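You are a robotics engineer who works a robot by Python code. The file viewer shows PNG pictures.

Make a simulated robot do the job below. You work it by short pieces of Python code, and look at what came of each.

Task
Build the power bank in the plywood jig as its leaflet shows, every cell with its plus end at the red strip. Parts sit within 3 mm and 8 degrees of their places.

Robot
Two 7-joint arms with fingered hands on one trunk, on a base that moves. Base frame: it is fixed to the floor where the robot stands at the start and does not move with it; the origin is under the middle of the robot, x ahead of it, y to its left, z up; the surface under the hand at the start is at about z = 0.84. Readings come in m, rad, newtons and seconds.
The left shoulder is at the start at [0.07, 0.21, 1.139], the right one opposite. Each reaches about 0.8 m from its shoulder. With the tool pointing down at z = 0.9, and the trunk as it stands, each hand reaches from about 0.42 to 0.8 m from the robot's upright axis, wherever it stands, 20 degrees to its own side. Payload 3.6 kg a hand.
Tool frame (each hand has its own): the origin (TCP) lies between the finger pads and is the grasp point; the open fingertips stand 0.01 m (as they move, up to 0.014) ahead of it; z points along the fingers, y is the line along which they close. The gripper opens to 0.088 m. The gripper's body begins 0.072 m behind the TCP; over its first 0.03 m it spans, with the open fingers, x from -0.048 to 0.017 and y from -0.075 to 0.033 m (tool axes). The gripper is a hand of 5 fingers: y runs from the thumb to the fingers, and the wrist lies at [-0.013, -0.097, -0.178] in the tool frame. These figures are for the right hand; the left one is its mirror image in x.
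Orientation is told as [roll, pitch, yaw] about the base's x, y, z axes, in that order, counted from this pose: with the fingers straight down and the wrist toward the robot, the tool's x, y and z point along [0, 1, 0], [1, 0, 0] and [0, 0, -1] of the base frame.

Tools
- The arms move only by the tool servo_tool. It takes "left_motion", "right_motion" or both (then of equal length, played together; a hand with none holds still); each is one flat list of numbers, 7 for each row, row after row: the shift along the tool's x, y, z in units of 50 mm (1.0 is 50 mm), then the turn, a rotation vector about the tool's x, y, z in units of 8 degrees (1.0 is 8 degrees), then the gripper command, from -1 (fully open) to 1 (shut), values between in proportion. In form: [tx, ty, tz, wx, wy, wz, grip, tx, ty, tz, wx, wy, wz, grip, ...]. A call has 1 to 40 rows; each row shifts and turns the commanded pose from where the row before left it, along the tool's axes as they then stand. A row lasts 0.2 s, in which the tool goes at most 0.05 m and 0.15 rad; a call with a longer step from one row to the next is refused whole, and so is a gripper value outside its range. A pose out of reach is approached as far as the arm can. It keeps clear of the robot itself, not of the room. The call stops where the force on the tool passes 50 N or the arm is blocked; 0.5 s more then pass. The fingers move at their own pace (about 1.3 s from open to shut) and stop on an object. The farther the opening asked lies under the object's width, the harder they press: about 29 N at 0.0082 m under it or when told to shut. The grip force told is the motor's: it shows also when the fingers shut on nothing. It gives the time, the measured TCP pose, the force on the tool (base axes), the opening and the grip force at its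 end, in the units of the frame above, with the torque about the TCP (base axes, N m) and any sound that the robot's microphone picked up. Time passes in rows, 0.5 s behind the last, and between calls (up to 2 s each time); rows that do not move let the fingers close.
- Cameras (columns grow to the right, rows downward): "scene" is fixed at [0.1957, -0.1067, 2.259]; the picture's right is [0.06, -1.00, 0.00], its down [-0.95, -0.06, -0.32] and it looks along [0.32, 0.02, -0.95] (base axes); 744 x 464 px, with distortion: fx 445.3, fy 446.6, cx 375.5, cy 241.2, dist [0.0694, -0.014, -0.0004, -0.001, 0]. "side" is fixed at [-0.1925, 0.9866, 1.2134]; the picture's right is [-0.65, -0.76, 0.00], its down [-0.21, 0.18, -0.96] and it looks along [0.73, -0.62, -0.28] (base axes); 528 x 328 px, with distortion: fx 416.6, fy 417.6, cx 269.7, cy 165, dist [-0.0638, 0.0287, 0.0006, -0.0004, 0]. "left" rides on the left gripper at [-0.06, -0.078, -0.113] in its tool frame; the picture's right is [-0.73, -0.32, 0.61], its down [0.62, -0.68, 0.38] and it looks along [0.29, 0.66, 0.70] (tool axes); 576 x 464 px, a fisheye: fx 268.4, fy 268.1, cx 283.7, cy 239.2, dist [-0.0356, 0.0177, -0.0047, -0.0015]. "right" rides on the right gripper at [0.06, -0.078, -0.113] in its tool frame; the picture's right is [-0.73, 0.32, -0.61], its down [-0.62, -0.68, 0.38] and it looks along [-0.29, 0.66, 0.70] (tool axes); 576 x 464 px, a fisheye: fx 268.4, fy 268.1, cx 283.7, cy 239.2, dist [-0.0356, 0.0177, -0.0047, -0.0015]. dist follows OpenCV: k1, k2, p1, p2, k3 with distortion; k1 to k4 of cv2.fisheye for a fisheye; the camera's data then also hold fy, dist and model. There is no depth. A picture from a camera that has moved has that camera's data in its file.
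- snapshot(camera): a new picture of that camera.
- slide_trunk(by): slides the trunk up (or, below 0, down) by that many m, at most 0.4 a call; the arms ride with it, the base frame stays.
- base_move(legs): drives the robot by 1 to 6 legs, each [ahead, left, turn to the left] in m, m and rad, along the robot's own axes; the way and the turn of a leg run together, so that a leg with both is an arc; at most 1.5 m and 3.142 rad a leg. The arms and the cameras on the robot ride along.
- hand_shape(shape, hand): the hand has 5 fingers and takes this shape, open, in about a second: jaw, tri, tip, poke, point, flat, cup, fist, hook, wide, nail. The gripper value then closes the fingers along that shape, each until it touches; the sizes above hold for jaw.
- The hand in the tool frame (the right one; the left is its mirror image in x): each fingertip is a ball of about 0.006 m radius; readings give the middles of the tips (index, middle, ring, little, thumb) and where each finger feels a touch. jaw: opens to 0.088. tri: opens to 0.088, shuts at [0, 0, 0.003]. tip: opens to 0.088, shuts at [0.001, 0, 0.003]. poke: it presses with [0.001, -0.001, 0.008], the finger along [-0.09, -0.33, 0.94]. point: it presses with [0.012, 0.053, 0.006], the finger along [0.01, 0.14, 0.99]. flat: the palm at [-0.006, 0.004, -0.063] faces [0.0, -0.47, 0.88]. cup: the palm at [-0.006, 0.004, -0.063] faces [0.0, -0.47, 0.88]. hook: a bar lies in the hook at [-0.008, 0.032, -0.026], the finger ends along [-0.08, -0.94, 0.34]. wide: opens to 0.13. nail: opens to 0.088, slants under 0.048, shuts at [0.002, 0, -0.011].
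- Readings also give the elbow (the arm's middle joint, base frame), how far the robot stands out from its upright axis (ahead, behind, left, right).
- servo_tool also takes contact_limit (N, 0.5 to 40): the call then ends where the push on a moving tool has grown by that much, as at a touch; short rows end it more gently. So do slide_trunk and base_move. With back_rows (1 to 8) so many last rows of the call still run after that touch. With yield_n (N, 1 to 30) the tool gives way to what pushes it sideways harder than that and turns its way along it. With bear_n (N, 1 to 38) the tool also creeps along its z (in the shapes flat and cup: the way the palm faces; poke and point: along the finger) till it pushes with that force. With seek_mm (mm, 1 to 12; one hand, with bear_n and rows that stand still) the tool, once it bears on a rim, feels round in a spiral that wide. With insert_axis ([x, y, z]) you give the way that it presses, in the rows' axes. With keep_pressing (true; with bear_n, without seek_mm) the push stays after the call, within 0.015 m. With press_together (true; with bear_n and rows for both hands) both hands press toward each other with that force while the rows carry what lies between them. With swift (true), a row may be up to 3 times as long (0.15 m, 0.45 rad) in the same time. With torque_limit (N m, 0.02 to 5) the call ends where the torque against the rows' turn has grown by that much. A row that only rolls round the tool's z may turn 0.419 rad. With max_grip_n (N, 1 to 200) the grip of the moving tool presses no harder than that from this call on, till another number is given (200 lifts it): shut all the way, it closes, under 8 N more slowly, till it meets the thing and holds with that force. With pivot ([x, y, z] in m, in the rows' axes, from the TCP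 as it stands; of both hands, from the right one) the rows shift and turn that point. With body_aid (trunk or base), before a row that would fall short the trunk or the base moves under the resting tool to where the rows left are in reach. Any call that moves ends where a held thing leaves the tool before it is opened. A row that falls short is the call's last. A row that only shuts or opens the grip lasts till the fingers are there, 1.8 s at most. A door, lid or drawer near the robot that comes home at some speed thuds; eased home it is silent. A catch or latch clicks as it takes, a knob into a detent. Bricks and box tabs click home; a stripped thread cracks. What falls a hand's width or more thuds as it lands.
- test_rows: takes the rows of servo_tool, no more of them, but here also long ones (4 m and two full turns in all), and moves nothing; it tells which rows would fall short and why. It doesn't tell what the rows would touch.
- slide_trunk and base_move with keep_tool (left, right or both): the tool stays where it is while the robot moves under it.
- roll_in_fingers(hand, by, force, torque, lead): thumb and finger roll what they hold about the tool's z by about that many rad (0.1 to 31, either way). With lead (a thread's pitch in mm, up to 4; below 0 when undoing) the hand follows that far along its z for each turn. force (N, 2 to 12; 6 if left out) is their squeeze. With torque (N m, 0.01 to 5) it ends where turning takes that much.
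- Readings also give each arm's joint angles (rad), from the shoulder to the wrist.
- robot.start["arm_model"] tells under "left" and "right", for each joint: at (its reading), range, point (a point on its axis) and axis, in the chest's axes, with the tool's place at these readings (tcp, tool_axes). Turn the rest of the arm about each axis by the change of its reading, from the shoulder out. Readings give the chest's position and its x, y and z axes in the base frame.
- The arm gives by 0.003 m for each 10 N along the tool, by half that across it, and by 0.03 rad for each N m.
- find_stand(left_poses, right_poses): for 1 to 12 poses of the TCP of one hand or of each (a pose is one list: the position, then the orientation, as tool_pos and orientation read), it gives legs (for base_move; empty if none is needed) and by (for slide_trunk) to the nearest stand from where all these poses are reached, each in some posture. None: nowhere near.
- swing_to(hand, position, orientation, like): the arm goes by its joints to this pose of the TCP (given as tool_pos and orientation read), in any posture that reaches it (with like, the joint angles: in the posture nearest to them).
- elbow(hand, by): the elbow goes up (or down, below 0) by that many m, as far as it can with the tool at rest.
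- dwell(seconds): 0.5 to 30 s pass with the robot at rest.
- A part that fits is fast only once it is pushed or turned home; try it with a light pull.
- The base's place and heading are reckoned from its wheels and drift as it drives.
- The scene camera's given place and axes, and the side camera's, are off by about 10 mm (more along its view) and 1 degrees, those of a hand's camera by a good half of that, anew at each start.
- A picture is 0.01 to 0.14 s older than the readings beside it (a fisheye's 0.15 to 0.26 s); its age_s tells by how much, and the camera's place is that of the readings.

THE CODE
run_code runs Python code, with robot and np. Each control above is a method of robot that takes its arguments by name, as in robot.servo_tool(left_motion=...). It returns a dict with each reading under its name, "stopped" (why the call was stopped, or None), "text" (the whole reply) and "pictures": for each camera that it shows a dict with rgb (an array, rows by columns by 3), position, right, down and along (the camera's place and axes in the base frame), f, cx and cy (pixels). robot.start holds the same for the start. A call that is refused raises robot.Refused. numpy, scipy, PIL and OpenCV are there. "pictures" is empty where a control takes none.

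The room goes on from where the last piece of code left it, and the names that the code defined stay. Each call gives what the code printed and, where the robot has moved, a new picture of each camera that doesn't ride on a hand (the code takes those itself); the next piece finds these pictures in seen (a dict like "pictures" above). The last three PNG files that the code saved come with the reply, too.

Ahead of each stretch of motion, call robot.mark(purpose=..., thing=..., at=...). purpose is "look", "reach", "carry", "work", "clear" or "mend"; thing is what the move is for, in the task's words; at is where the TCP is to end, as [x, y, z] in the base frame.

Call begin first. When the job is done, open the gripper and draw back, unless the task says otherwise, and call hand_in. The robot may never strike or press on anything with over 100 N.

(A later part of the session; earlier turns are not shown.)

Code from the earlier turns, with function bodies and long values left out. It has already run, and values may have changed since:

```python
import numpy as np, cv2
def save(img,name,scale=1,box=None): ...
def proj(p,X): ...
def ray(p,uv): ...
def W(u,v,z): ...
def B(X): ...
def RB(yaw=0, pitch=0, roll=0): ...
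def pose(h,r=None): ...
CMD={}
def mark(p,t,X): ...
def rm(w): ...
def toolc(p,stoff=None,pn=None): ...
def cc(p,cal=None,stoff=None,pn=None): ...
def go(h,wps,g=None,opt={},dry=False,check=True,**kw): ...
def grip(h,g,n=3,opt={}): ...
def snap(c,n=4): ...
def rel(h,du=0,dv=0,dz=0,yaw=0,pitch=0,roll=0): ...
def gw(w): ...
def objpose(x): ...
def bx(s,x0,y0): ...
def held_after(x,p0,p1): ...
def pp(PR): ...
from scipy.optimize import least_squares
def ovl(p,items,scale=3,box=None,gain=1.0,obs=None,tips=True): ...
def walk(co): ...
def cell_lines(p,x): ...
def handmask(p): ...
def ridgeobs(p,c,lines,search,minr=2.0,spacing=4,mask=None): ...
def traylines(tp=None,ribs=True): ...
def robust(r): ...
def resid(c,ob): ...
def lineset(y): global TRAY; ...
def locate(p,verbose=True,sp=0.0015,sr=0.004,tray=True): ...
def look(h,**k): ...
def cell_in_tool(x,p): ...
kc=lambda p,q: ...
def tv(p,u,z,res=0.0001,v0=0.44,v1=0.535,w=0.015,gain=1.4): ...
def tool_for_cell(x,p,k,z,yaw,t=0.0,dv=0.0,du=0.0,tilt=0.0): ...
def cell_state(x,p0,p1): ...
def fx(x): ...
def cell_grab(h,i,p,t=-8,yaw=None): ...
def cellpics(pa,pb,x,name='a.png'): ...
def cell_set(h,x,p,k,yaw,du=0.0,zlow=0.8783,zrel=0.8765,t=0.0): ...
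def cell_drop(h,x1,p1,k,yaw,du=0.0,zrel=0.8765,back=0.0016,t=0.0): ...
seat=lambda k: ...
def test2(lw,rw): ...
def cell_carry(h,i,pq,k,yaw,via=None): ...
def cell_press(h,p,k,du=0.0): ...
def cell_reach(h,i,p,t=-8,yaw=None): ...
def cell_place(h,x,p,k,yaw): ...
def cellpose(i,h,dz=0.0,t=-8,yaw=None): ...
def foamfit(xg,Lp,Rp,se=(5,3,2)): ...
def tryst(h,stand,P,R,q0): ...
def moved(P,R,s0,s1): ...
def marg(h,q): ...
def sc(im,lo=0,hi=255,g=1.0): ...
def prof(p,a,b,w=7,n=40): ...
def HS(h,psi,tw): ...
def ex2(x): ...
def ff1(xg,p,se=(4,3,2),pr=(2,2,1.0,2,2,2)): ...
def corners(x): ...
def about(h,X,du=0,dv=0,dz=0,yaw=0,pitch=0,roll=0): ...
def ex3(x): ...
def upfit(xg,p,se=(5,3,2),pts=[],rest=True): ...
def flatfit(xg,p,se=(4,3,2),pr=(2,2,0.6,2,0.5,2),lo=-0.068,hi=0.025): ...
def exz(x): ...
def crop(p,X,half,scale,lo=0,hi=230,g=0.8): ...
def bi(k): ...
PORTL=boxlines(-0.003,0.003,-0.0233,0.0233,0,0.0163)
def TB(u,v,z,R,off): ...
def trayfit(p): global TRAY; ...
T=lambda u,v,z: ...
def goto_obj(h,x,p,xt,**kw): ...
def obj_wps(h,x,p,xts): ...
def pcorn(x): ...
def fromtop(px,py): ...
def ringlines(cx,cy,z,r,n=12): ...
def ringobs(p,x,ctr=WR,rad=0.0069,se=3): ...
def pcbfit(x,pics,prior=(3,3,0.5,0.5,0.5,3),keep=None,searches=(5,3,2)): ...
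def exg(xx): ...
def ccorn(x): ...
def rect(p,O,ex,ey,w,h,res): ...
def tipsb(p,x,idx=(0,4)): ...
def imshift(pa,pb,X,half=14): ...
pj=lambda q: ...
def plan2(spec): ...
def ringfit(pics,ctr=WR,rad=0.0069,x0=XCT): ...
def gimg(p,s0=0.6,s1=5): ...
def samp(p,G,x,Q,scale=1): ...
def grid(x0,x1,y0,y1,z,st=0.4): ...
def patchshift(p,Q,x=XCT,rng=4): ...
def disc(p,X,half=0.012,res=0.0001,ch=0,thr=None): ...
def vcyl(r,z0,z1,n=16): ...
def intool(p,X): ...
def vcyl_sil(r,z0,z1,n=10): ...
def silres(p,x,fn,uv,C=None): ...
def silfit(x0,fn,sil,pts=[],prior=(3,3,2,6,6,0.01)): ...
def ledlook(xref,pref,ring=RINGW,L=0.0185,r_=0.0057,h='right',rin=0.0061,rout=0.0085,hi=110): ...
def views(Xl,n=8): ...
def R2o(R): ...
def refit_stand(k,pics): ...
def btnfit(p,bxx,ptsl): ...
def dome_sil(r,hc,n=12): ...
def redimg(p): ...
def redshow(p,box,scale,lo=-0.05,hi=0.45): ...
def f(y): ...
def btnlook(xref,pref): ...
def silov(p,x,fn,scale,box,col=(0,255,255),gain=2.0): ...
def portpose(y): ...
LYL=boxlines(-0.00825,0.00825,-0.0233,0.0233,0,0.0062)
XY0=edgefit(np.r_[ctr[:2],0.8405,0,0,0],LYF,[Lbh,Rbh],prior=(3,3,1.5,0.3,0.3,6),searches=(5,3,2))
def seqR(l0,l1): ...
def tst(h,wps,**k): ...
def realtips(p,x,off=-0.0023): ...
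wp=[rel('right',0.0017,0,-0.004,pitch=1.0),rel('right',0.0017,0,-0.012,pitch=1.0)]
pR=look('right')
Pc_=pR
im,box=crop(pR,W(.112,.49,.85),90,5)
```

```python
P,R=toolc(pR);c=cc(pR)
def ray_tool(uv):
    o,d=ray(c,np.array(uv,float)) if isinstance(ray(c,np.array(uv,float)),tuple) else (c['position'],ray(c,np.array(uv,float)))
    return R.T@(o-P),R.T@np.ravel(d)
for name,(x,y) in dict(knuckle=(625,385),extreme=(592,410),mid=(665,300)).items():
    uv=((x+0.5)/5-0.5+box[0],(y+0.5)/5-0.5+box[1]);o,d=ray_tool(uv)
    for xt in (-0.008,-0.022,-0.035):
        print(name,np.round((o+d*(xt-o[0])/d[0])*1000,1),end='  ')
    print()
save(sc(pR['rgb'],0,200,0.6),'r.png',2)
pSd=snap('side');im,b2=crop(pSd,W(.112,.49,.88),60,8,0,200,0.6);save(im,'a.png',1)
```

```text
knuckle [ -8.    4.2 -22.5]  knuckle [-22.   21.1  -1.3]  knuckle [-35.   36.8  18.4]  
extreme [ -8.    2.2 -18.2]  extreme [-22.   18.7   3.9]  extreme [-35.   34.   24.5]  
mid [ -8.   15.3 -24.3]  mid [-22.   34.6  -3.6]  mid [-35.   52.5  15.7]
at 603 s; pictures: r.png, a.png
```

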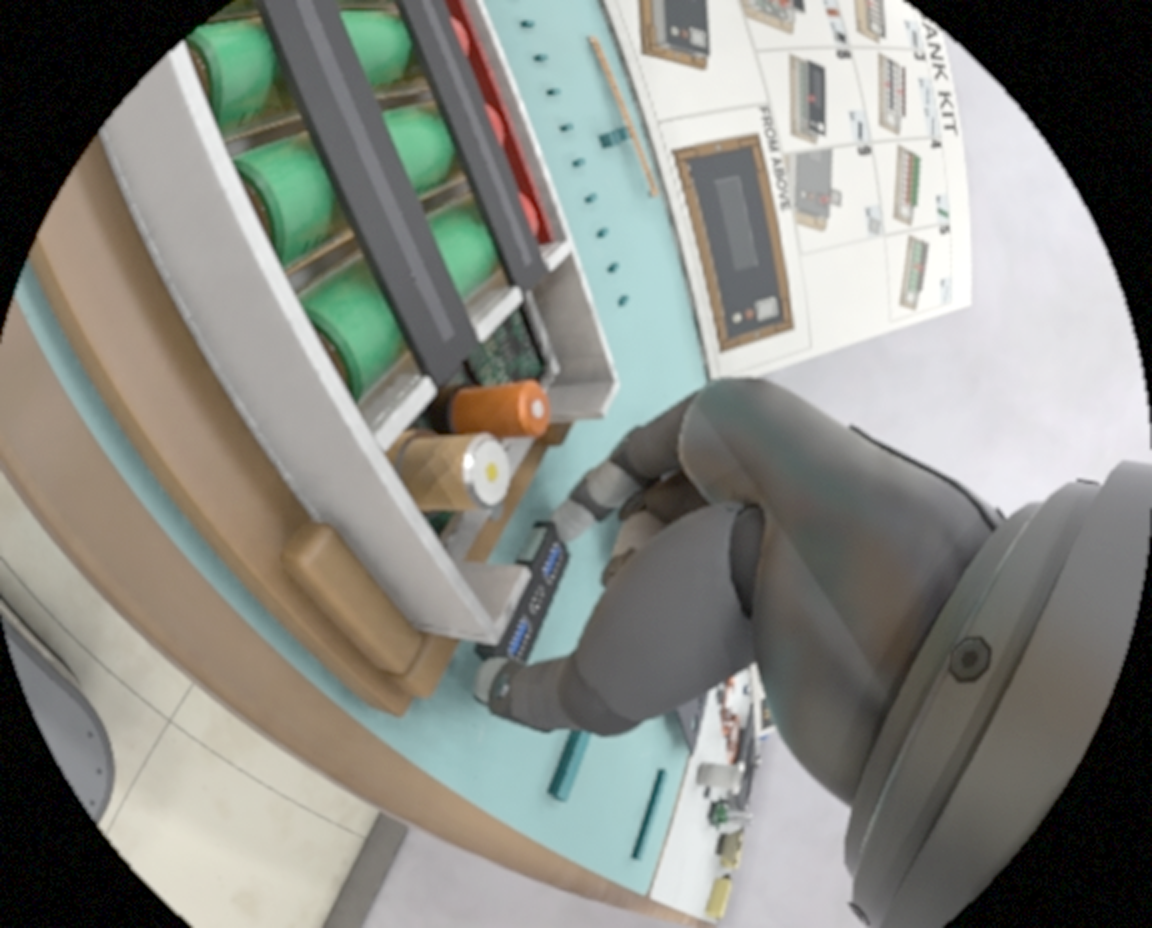

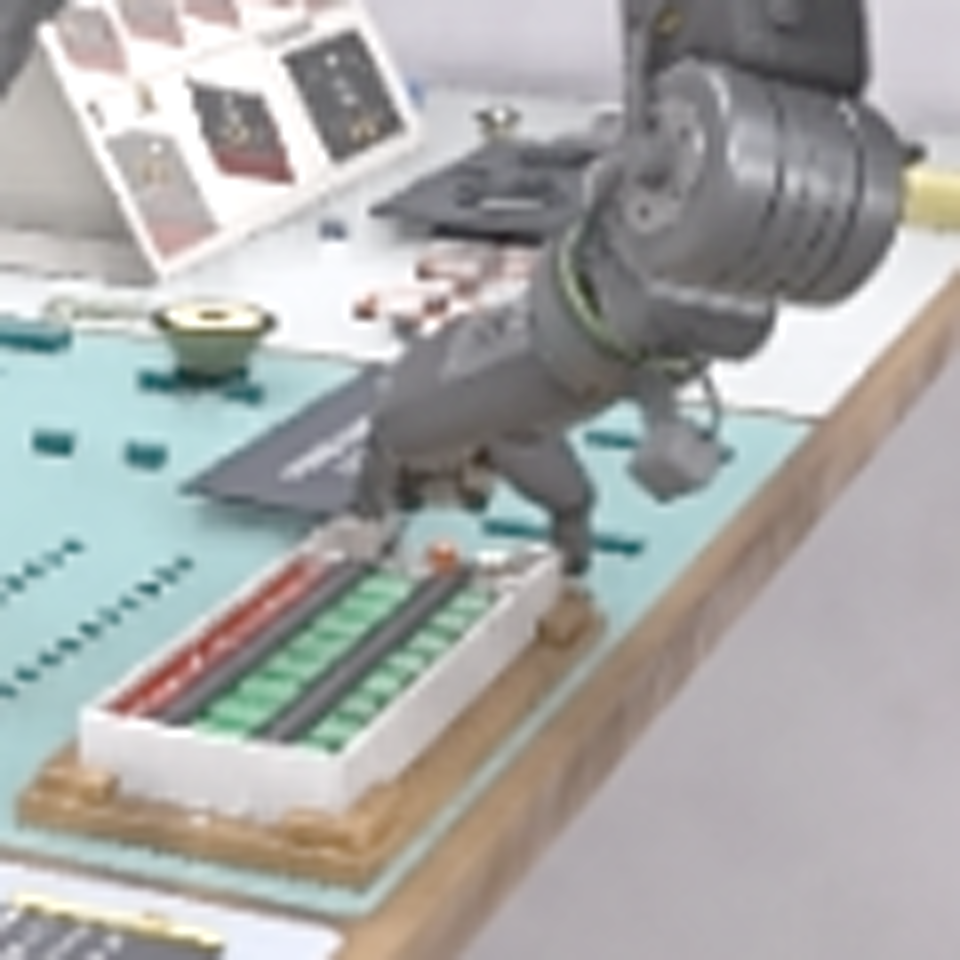

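```python
Pm,Rm=pose('right');Pc,Rc=toolc(pR);CMD['right']=(Pm,Rm)
O,Ro=objpose(XY0);ax=Ro[:,1].copy();ax[2]=0;ax/=np.linalg.norm(ax)
piv=O+Ro@np.array([0.00815,0,0])+(Pm-Pc)
wp=[]
for th,lift in ((3,0.0018),(15,0.002),(30,0.002),(45,0.002),(60,0.002),(70,0.002),(78,0.0015)):
    D=rm(ax*np.radians(th));wp.append((piv+D@(Pm-piv)+np.array([0,0,lift]),D@Rm))
for w in wp:print(pp(w))
mark('mend','port block',wp[-1][0])
r=go('right',wp,blend=0.001,astep=0.11,hold=1,opt=dict(contact_limit=5))
pR=look('right');Pd=pR
xh=held_after(XY0,Pc_,pR);print(xh)
im,box=crop(pR,W(.12,.49,.85),90,5);
save(ovl(pR,[(objpose(xh),LYL,(0,255,255))],5,box,1.5),'a.png',1);save(im,'b.png',1)
```

```text
(array([108.5, 490.9, 852.9]), array([  2.06,  -0.98, -27.02]))
(array([110.6, 491. , 855.8]), array([  1.86,  -0.99, -15.02]))
(array([113.8, 491.1, 858.4]), array([ 1.6 , -0.94, -0.02]))
(array([117.6, 491.2, 860.1]), array([ 1.37, -0.82, 14.98]))
(array([121.7, 491.4, 860.8]), array([ 1.18, -0.65, 29.98]))
(array([124.5, 491.5, 860.7]), array([ 1.08, -0.51, 39.98]))
(array([126.7, 491.6, 859.7]), array([ 1.01, -0.39, 47.98]))
right uvz [126.4 489.6 859.7] rpy [48.1 -0.4  1.1] F [-0.7  0.2 -0.9] w 0.0428 gf 3.5 q [1.321, 0.815, -2.028, 2.342, -0.113, -0.819, 2.546]
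{'time_s': 606.8, "right joints allow a turn about the tool's z of": [1.396, -0.698], 'stops so far': '1, the hardest at 60 N'} {'right_touch': [[0.0012, 0.0245, 0.0043], None, None, None, [0.0008, -0.0242, 0.0045]]}
  err mm [-0.3 -1.9  0. ] deg [0.01 0.09 0.13]
right 429 pts 82 ridge 97 med 0.16 corr [ 1.  -0.8  1.2] [ 0.02 -0.06 -0.02] sd [0.2 0.3 0.2] tool [125.1 490.  860.8] [ 1.17 -0.41 48.05]
[ 0.11897169  0.48956032  0.85338482 -0.03923003 77.93520376  2.03639973]
at 607 s; pictures: scene, side, a.png, b.png
```

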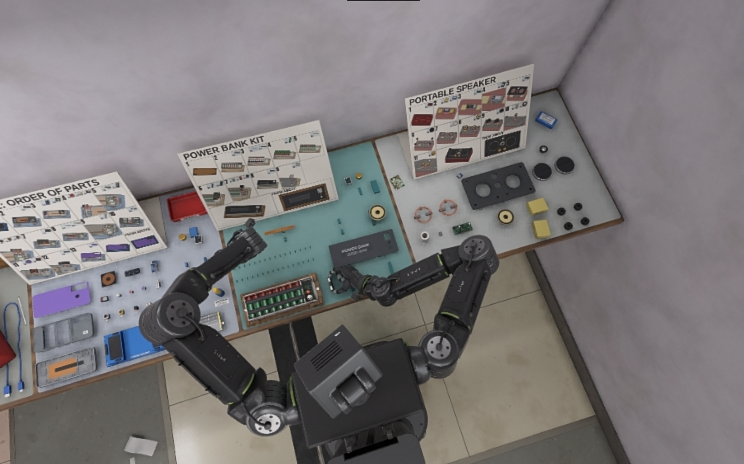

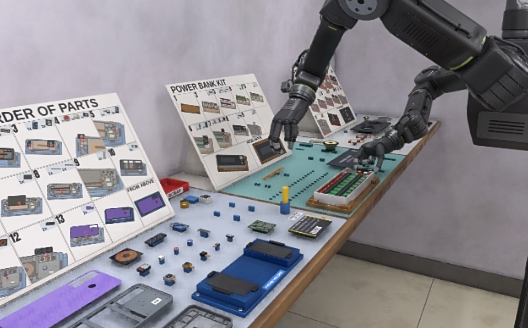

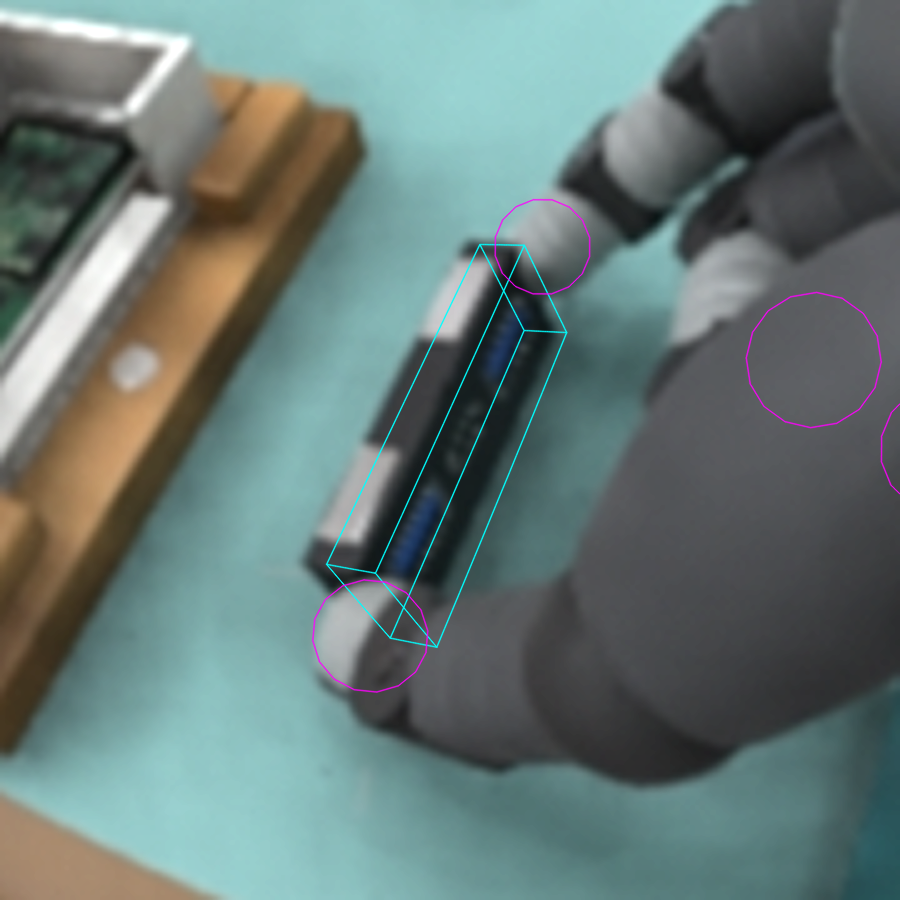

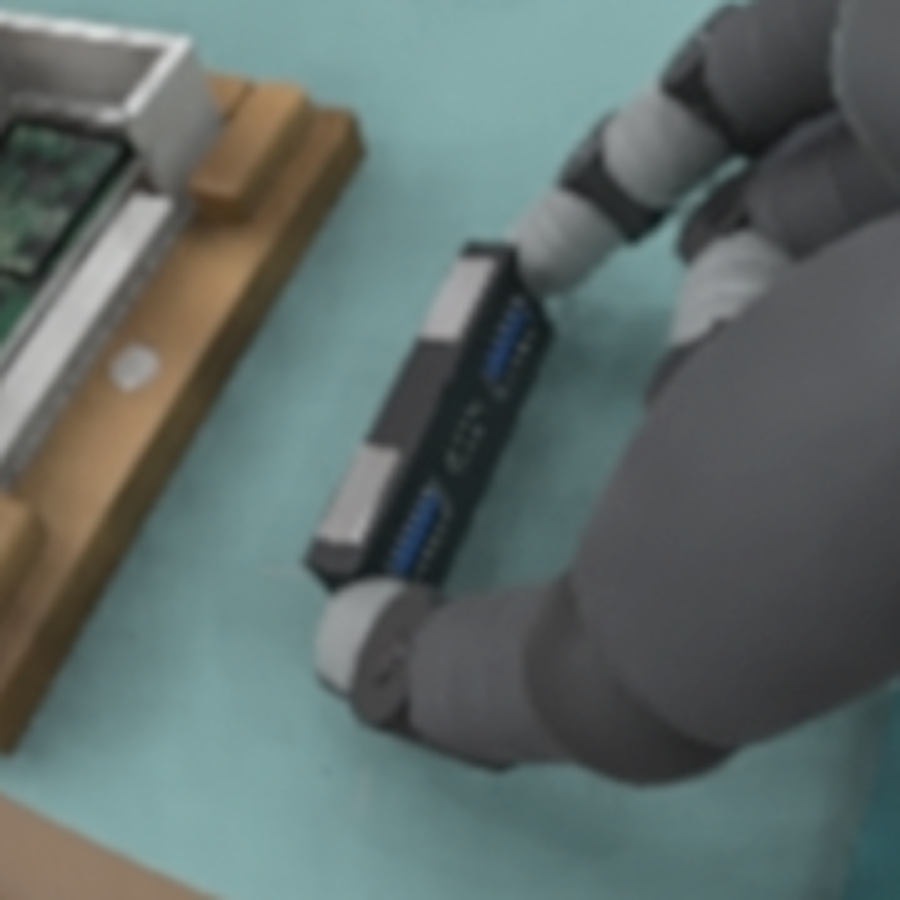

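```python
wp=[rel('right',0.0003,0,-0.0015,roll=3),rel('right',0.0015,0,-0.0055,roll=3)]
mark('mend','port block',wp[-1][0])
r=go('right',wp,step=0.002,blend=0.001,opt=dict(contact_limit=1.5))
pR=look('right');Pe=pR
xh=held_after(XY0,Pc_,pR);print(xh)
im,box=crop(pR,W(.12,.49,.85),90,5);
XU=np.array([.1225,.4896,.8418,0,0,2.0])
save(ovl(pR,[(objpose(XU),PORTL,(0,255,255))],5,box,1.5),'a.png',1);save(im,'b.png',1)
```

```text
STOPPED stopped in row 4 (right hand): the force on the tool changed by as much as was asked; the commanded pose now lies on the row's line, as far along as the tool got
right uvz [127.7 490.1 855.4] rpy [50.8 -0.4  1.1] F [-0.5 -0.4  0.8] w 0.0426 gf 3.5 q [1.267, 0.841, -2.004, 2.325, -0.185, -0.77, 2.585]
{'time_s': 608.2, "right joints allow a turn about the tool's z of": [1.571, -0.698], 'stops so far': '1, the hardest at 60 N', 'stopped in row 4 (right hand)': "the force on the tool changed by as much as was asked; the commanded pose now lies on the row's line, as far along as the tool got"} {'right_touch': [[0.001, 0.0238, 0.0035], None, None, [-0.0418, 0.0096, -0.0344], [0.0012, -0.0245, 0.0051]]}
  err mm [-0.5 -1.5  1.2] deg [-0.03 -0.22  0.15]
right 430 pts 82 ridge 94 med 0.17 corr [ 1.4 -0.5  0.5] [-0.03 -0.13 -0.03] sd [0.2 0.3 0.2] tool [125.7 489.7 857.4] [ 1.2  -0.37 50.7 ]
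[ 0.11914366  0.48926578  0.85031487 -0.07727922 80.58826708  2.04572629]
at 608 s; pictures: scene, side, a.png, b.png
```

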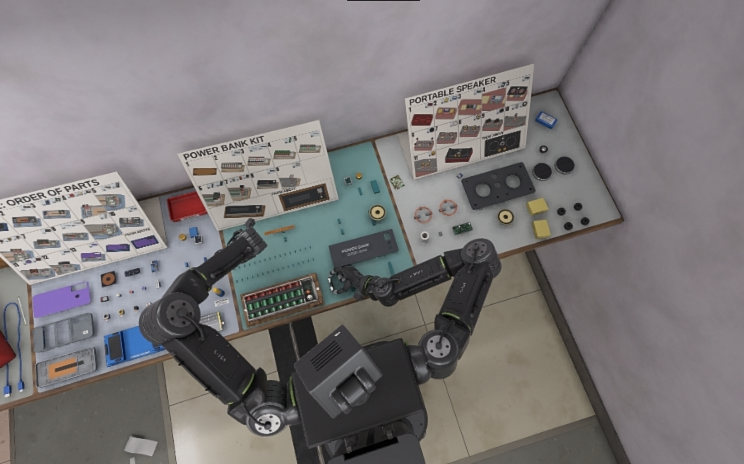

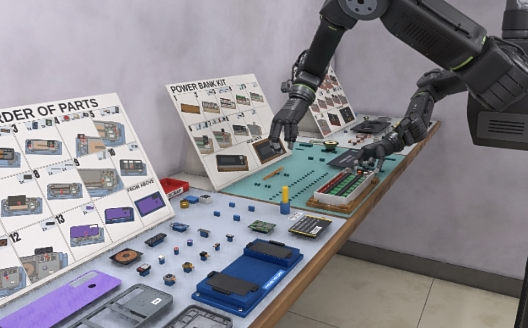

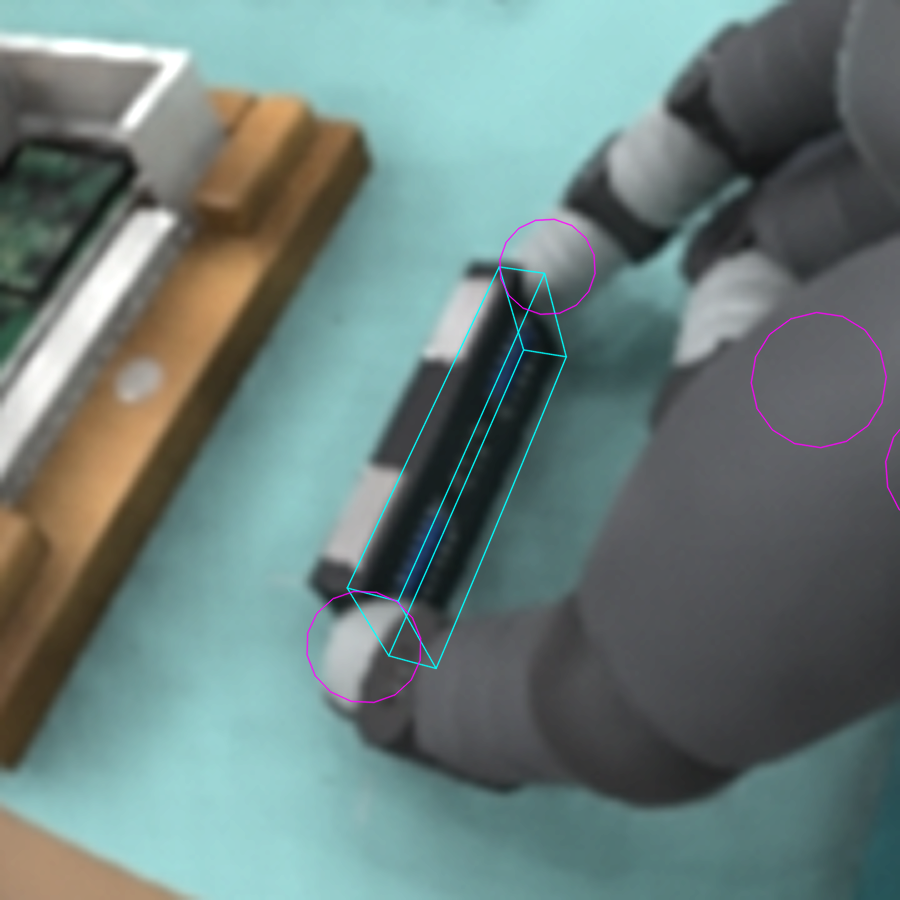

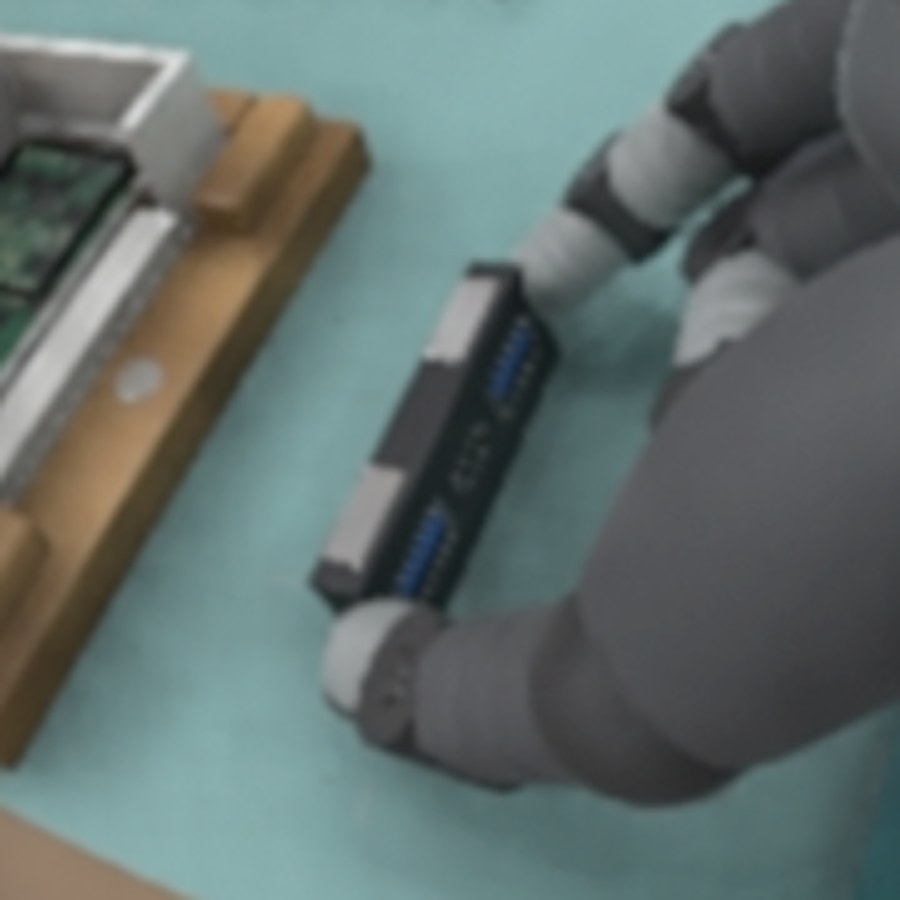

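```python
c=cc(pR);f5=bx(5,box[0],box[1])
obs=[((-.00815,.0233,0),(467,262)),((-.00815,.0233,.0061),(520,264)),((-.00815,-.0233,0),(305,581)),((.00815,.0233,.0061),(561,355))]
def ff(x):
    O,Ro=objpose(x);e=[]
    for X,uv in obs:e+=list((np.ravel(proj(c,O+Ro@np.array(X)))-np.array(f5(*uv)))/0.4)
    return np.array(e+list((x-xh)/np.array([.002,.001,.002,1,15,1])))
s=least_squares(ff,xh,x_scale=[1e-3]*3+[1]*3);print(s.x,np.round(s.fun,1),np.sqrt(np.diag(np.linalg.inv(s.jac.T@s.jac))))
O,Ro=objpose(s.x);print('pivot edge',np.round(B(O+Ro@np.array([.00815,0,0]))*1000,1))
save(ovl(pR,[(objpose(s.x),LYL,(0,255,255))],5,box,1.5,tips=False),'a.png',1)
```

```text
[ 0.11754002  0.48826637  0.8513102   0.6221516  79.85556133  1.01894025] [ 2.8  0.6 -2.2  0.3  0.2  0.4 -0.6 -1.6 -0.8 -1.   0.5  0.7 -0.  -1. ] [0.00037955 0.00044257 0.00067811 0.76157678 1.26567983 0.68189614]
pivot edge [119.  488.3 843.3]
at 608 s; pictures: a.png
```

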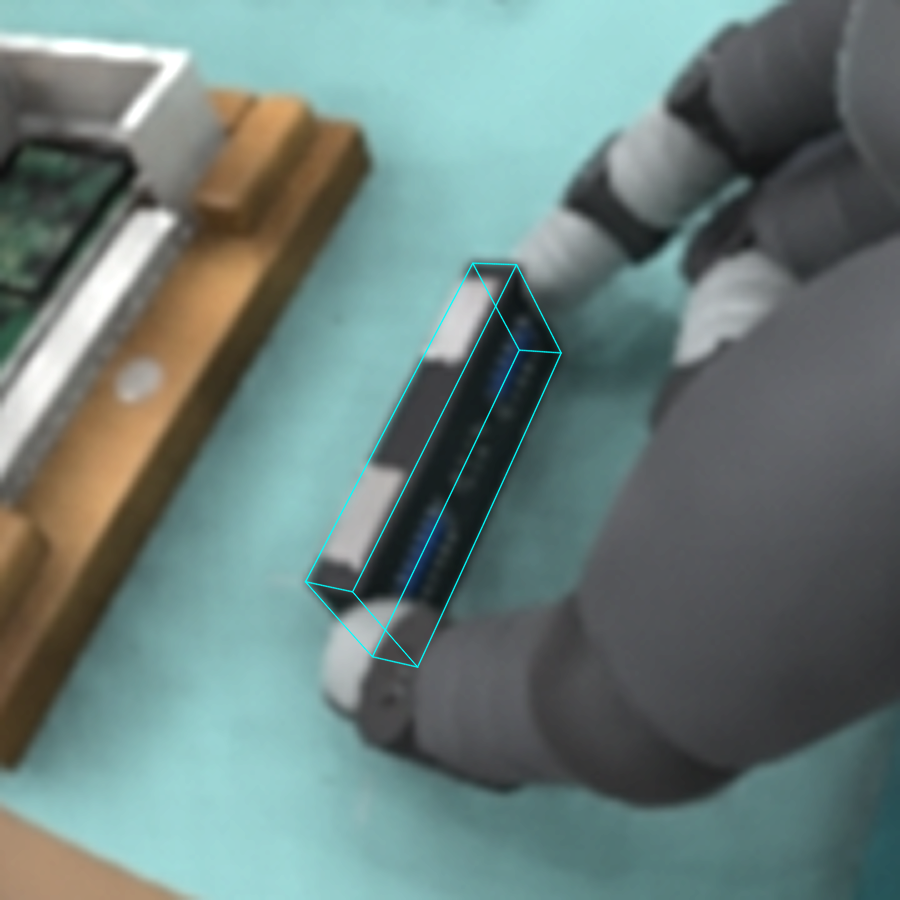

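```python
CMD['right']=pose('right')
wp=[rel('right',0.0003,0,-0.0008,roll=-1.5),rel('right',0.0015,0,-0.0022,roll=-2.2)]
mark('mend','port block',wp[-1][0])
r=go('right',wp,step=0.002,blend=0.001,opt=dict(contact_limit=2.0))
r=grip('right',gw(0.060),3)
pR=look('right');Pf=pR
im,box=crop(pR,W(.12,.49,.85),90,5);
XU=np.array([.1222,.4885,.8418,0,0,1.5])
save(ovl(pR,[(objpose(XU),PORTL,(0,255,255))],5,box,1.5),'a.png',1);save(im,'b.png',1)
```

```text
right uvz [128.5 490.1 853.3] rpy [48.9 -0.6  1.1] F [-1.1 -0.7  1.5] w 0.0426 gf 3.7 q [1.286, 0.831, -2.016, 2.327, -0.152, -0.792, 2.555]
{'time_s': 609.1, "right joints allow a turn about the tool's z of": [1.396, -0.698], 'stops so far': '1, the hardest at 60 N'} {'right_touch': [[0.0011, 0.0242, 0.0036], None, None, [-0.042, 0.0097, -0.0336], [0.0003, -0.0248, 0.0047]]}
  err mm [-0.7  0.   0.1] deg [ 0.21  0.37 -0.01]
right uvz [128.4 488.7 854.4] rpy [48.6 -0.6  1. ] F [-0.8 -2.4  3.2] w 0.0597 gf 0.0 q [1.288, 0.829, -2.018, 2.33, -0.147, -0.801, 2.552]
{'time_s': 610.7, "right joints allow a turn about the tool's z of": [1.396, -0.698], 'stops so far': '1, the hardest at 60 N'} {'left_mean force': [-0.17, 0.16, 0.12], 'right_mean force': [-0.81, 0.33, 1.92], 'right_touch': [None, None, None, [-0.039, 0.0111, -0.0343], None]}
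  tips [[-0.0003, 0.0362, 0.0028], [-0.0069, -0.0032, -0.0406], [-0.0215, -0.0048, -0.0468], [-0.0302, -0.0067, -0.051], [-0.0007, -0.0372, 0.0022]]
right 431 pts 81 ridge 95 med 0.18 corr [ 1.1 -1.5  0.8] [ 0.04 -0.05 -0.08] sd [0.2 0.3 0.2] tool [126.6 489.8 855.6] [ 1.11 -0.56 48.67]
at 611 s; pictures: scene, side, a.png, b.png
```

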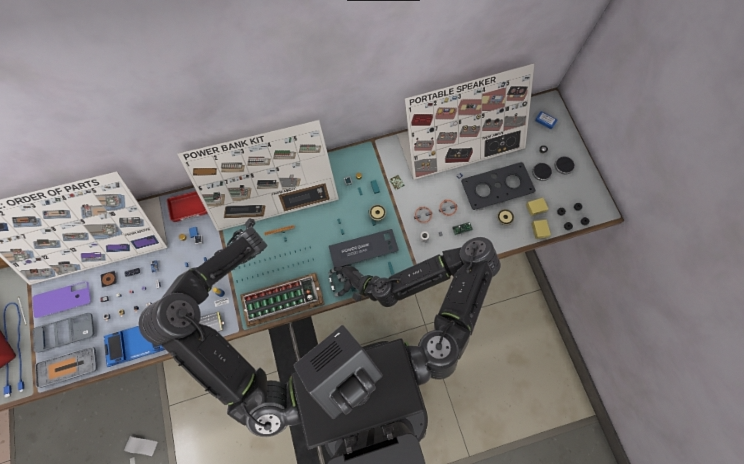

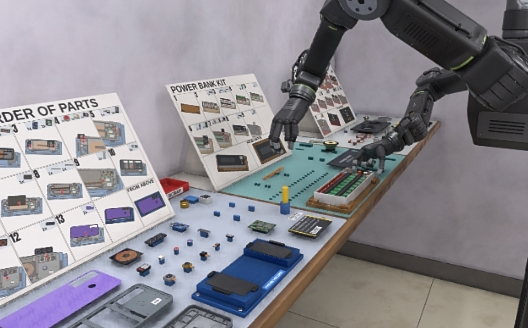

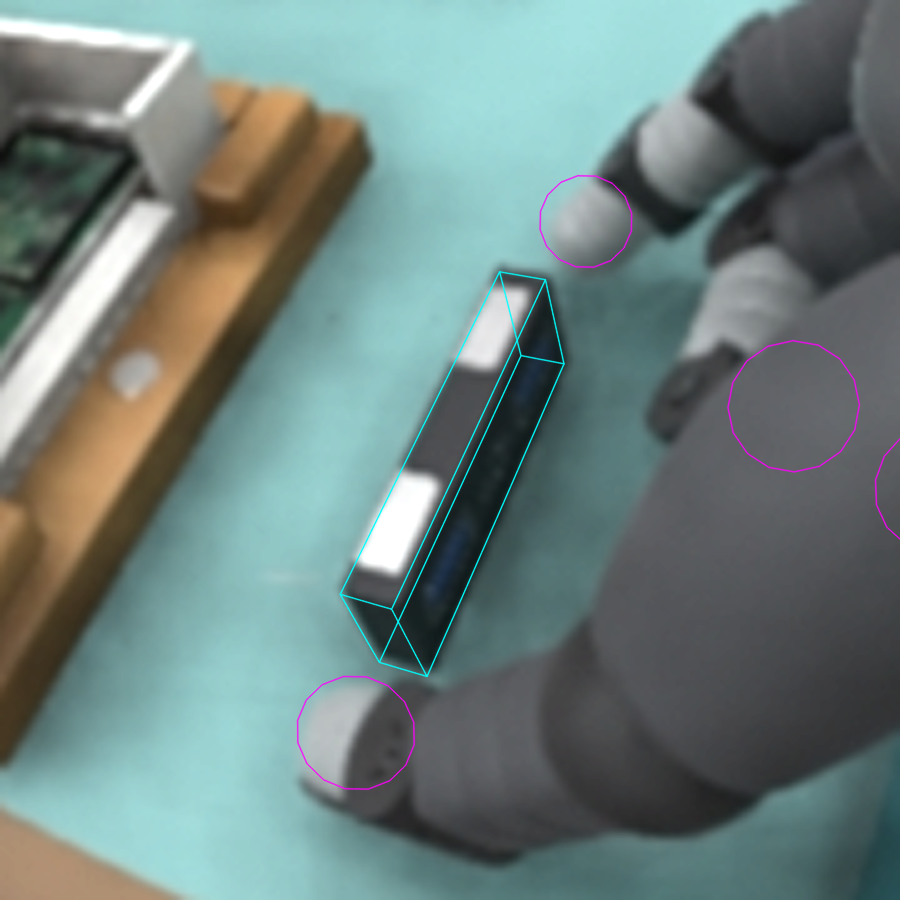

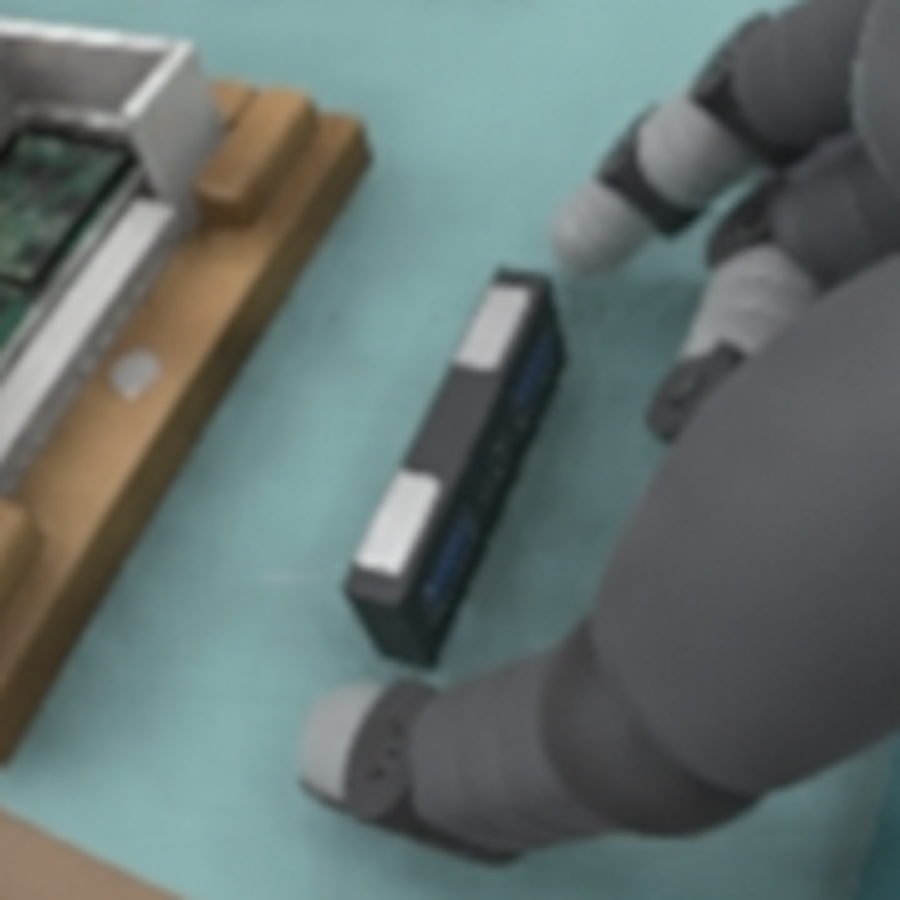

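```python
CMD['right']=pose('right')
wp=[rel('right',0.002,0,0.012),(W(.135,.492,.895),RB(5,0,38)),(W(.135,.492,.905),RB(45,0,12))]
mark('mend','port block',wp[-1][0])
r=go('right',wp,blend=0.008)
import linecache
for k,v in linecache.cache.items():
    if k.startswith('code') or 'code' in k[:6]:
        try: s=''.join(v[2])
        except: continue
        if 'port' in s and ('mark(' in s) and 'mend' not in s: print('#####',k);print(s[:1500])
```

```text
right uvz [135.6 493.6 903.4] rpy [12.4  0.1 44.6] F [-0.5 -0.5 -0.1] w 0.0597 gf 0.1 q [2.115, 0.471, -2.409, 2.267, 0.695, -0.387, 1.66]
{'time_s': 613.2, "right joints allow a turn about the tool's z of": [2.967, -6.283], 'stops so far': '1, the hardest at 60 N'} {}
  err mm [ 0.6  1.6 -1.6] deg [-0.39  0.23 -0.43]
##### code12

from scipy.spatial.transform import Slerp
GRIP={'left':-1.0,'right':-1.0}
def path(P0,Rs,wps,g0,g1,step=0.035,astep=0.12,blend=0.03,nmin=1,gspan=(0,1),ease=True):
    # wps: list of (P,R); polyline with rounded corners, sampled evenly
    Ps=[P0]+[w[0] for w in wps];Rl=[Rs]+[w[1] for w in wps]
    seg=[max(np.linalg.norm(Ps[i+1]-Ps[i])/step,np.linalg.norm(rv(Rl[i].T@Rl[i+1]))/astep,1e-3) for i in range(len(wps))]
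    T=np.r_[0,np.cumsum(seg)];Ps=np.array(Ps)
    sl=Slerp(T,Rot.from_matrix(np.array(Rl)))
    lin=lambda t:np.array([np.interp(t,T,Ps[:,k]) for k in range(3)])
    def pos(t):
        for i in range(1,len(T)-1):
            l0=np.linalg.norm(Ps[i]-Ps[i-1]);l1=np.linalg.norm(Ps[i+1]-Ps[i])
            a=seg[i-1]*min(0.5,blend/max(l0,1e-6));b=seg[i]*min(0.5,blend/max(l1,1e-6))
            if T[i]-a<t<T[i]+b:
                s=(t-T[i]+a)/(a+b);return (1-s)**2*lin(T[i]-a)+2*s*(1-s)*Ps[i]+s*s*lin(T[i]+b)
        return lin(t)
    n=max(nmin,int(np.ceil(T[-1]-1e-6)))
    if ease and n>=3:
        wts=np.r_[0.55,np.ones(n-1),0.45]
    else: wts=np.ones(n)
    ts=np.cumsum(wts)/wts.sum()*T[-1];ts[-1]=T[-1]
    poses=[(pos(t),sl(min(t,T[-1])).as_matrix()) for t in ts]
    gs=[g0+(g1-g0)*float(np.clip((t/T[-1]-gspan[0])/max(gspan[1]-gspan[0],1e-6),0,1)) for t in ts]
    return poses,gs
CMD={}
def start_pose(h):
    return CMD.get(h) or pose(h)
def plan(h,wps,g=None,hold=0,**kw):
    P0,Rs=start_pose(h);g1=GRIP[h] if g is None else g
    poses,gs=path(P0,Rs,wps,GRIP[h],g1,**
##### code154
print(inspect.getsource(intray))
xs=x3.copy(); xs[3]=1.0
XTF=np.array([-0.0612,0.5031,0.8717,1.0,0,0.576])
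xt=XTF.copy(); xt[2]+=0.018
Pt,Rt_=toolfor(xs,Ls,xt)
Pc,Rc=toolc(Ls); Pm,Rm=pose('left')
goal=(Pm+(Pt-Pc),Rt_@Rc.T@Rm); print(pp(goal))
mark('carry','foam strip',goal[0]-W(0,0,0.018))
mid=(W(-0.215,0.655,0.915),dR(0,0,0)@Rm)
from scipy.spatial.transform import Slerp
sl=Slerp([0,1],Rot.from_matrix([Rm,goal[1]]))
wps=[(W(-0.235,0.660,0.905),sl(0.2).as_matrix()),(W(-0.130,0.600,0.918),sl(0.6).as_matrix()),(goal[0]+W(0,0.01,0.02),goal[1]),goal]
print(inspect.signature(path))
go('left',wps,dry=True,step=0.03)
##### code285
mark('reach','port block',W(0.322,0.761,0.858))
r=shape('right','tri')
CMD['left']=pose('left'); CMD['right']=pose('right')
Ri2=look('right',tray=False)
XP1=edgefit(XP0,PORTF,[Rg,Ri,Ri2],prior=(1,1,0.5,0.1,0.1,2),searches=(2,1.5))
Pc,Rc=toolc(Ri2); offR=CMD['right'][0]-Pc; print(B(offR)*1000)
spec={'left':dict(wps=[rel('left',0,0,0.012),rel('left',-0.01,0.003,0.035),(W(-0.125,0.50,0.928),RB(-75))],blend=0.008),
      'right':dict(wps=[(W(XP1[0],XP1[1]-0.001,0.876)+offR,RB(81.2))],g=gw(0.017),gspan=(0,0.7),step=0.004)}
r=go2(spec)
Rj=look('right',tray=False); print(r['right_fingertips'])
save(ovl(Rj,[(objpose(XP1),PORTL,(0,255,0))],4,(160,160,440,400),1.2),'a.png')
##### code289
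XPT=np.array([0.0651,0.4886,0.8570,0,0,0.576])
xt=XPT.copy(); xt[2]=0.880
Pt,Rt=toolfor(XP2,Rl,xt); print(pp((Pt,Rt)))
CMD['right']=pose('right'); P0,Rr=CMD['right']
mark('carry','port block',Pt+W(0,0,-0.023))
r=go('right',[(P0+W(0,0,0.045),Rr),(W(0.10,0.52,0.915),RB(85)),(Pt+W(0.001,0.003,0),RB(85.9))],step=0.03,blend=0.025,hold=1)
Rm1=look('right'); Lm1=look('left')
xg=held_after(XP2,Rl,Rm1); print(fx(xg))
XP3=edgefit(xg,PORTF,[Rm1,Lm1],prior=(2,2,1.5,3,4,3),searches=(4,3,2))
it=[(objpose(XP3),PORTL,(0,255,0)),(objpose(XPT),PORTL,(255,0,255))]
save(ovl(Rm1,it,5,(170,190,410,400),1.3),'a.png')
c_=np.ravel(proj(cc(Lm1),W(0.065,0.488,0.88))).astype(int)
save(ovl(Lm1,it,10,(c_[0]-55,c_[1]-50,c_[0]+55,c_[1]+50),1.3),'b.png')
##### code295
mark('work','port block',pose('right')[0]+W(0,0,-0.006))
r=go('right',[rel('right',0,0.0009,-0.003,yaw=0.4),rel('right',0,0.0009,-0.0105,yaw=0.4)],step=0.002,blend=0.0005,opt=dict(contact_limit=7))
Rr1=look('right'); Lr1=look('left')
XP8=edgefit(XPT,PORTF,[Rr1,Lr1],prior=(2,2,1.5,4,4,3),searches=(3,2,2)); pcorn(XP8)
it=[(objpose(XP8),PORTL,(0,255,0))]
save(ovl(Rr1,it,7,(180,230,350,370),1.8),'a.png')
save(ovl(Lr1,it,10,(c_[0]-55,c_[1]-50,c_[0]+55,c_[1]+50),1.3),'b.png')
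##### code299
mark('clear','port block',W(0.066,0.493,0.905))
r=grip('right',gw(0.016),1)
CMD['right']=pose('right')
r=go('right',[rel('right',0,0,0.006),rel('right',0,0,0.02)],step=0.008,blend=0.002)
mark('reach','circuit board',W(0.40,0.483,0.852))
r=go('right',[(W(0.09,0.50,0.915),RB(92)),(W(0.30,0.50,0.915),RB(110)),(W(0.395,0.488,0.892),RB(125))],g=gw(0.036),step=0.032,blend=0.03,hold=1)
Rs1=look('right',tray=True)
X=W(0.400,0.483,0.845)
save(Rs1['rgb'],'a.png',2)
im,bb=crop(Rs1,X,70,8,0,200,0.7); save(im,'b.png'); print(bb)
at 613 s; pictures: scene, side
```

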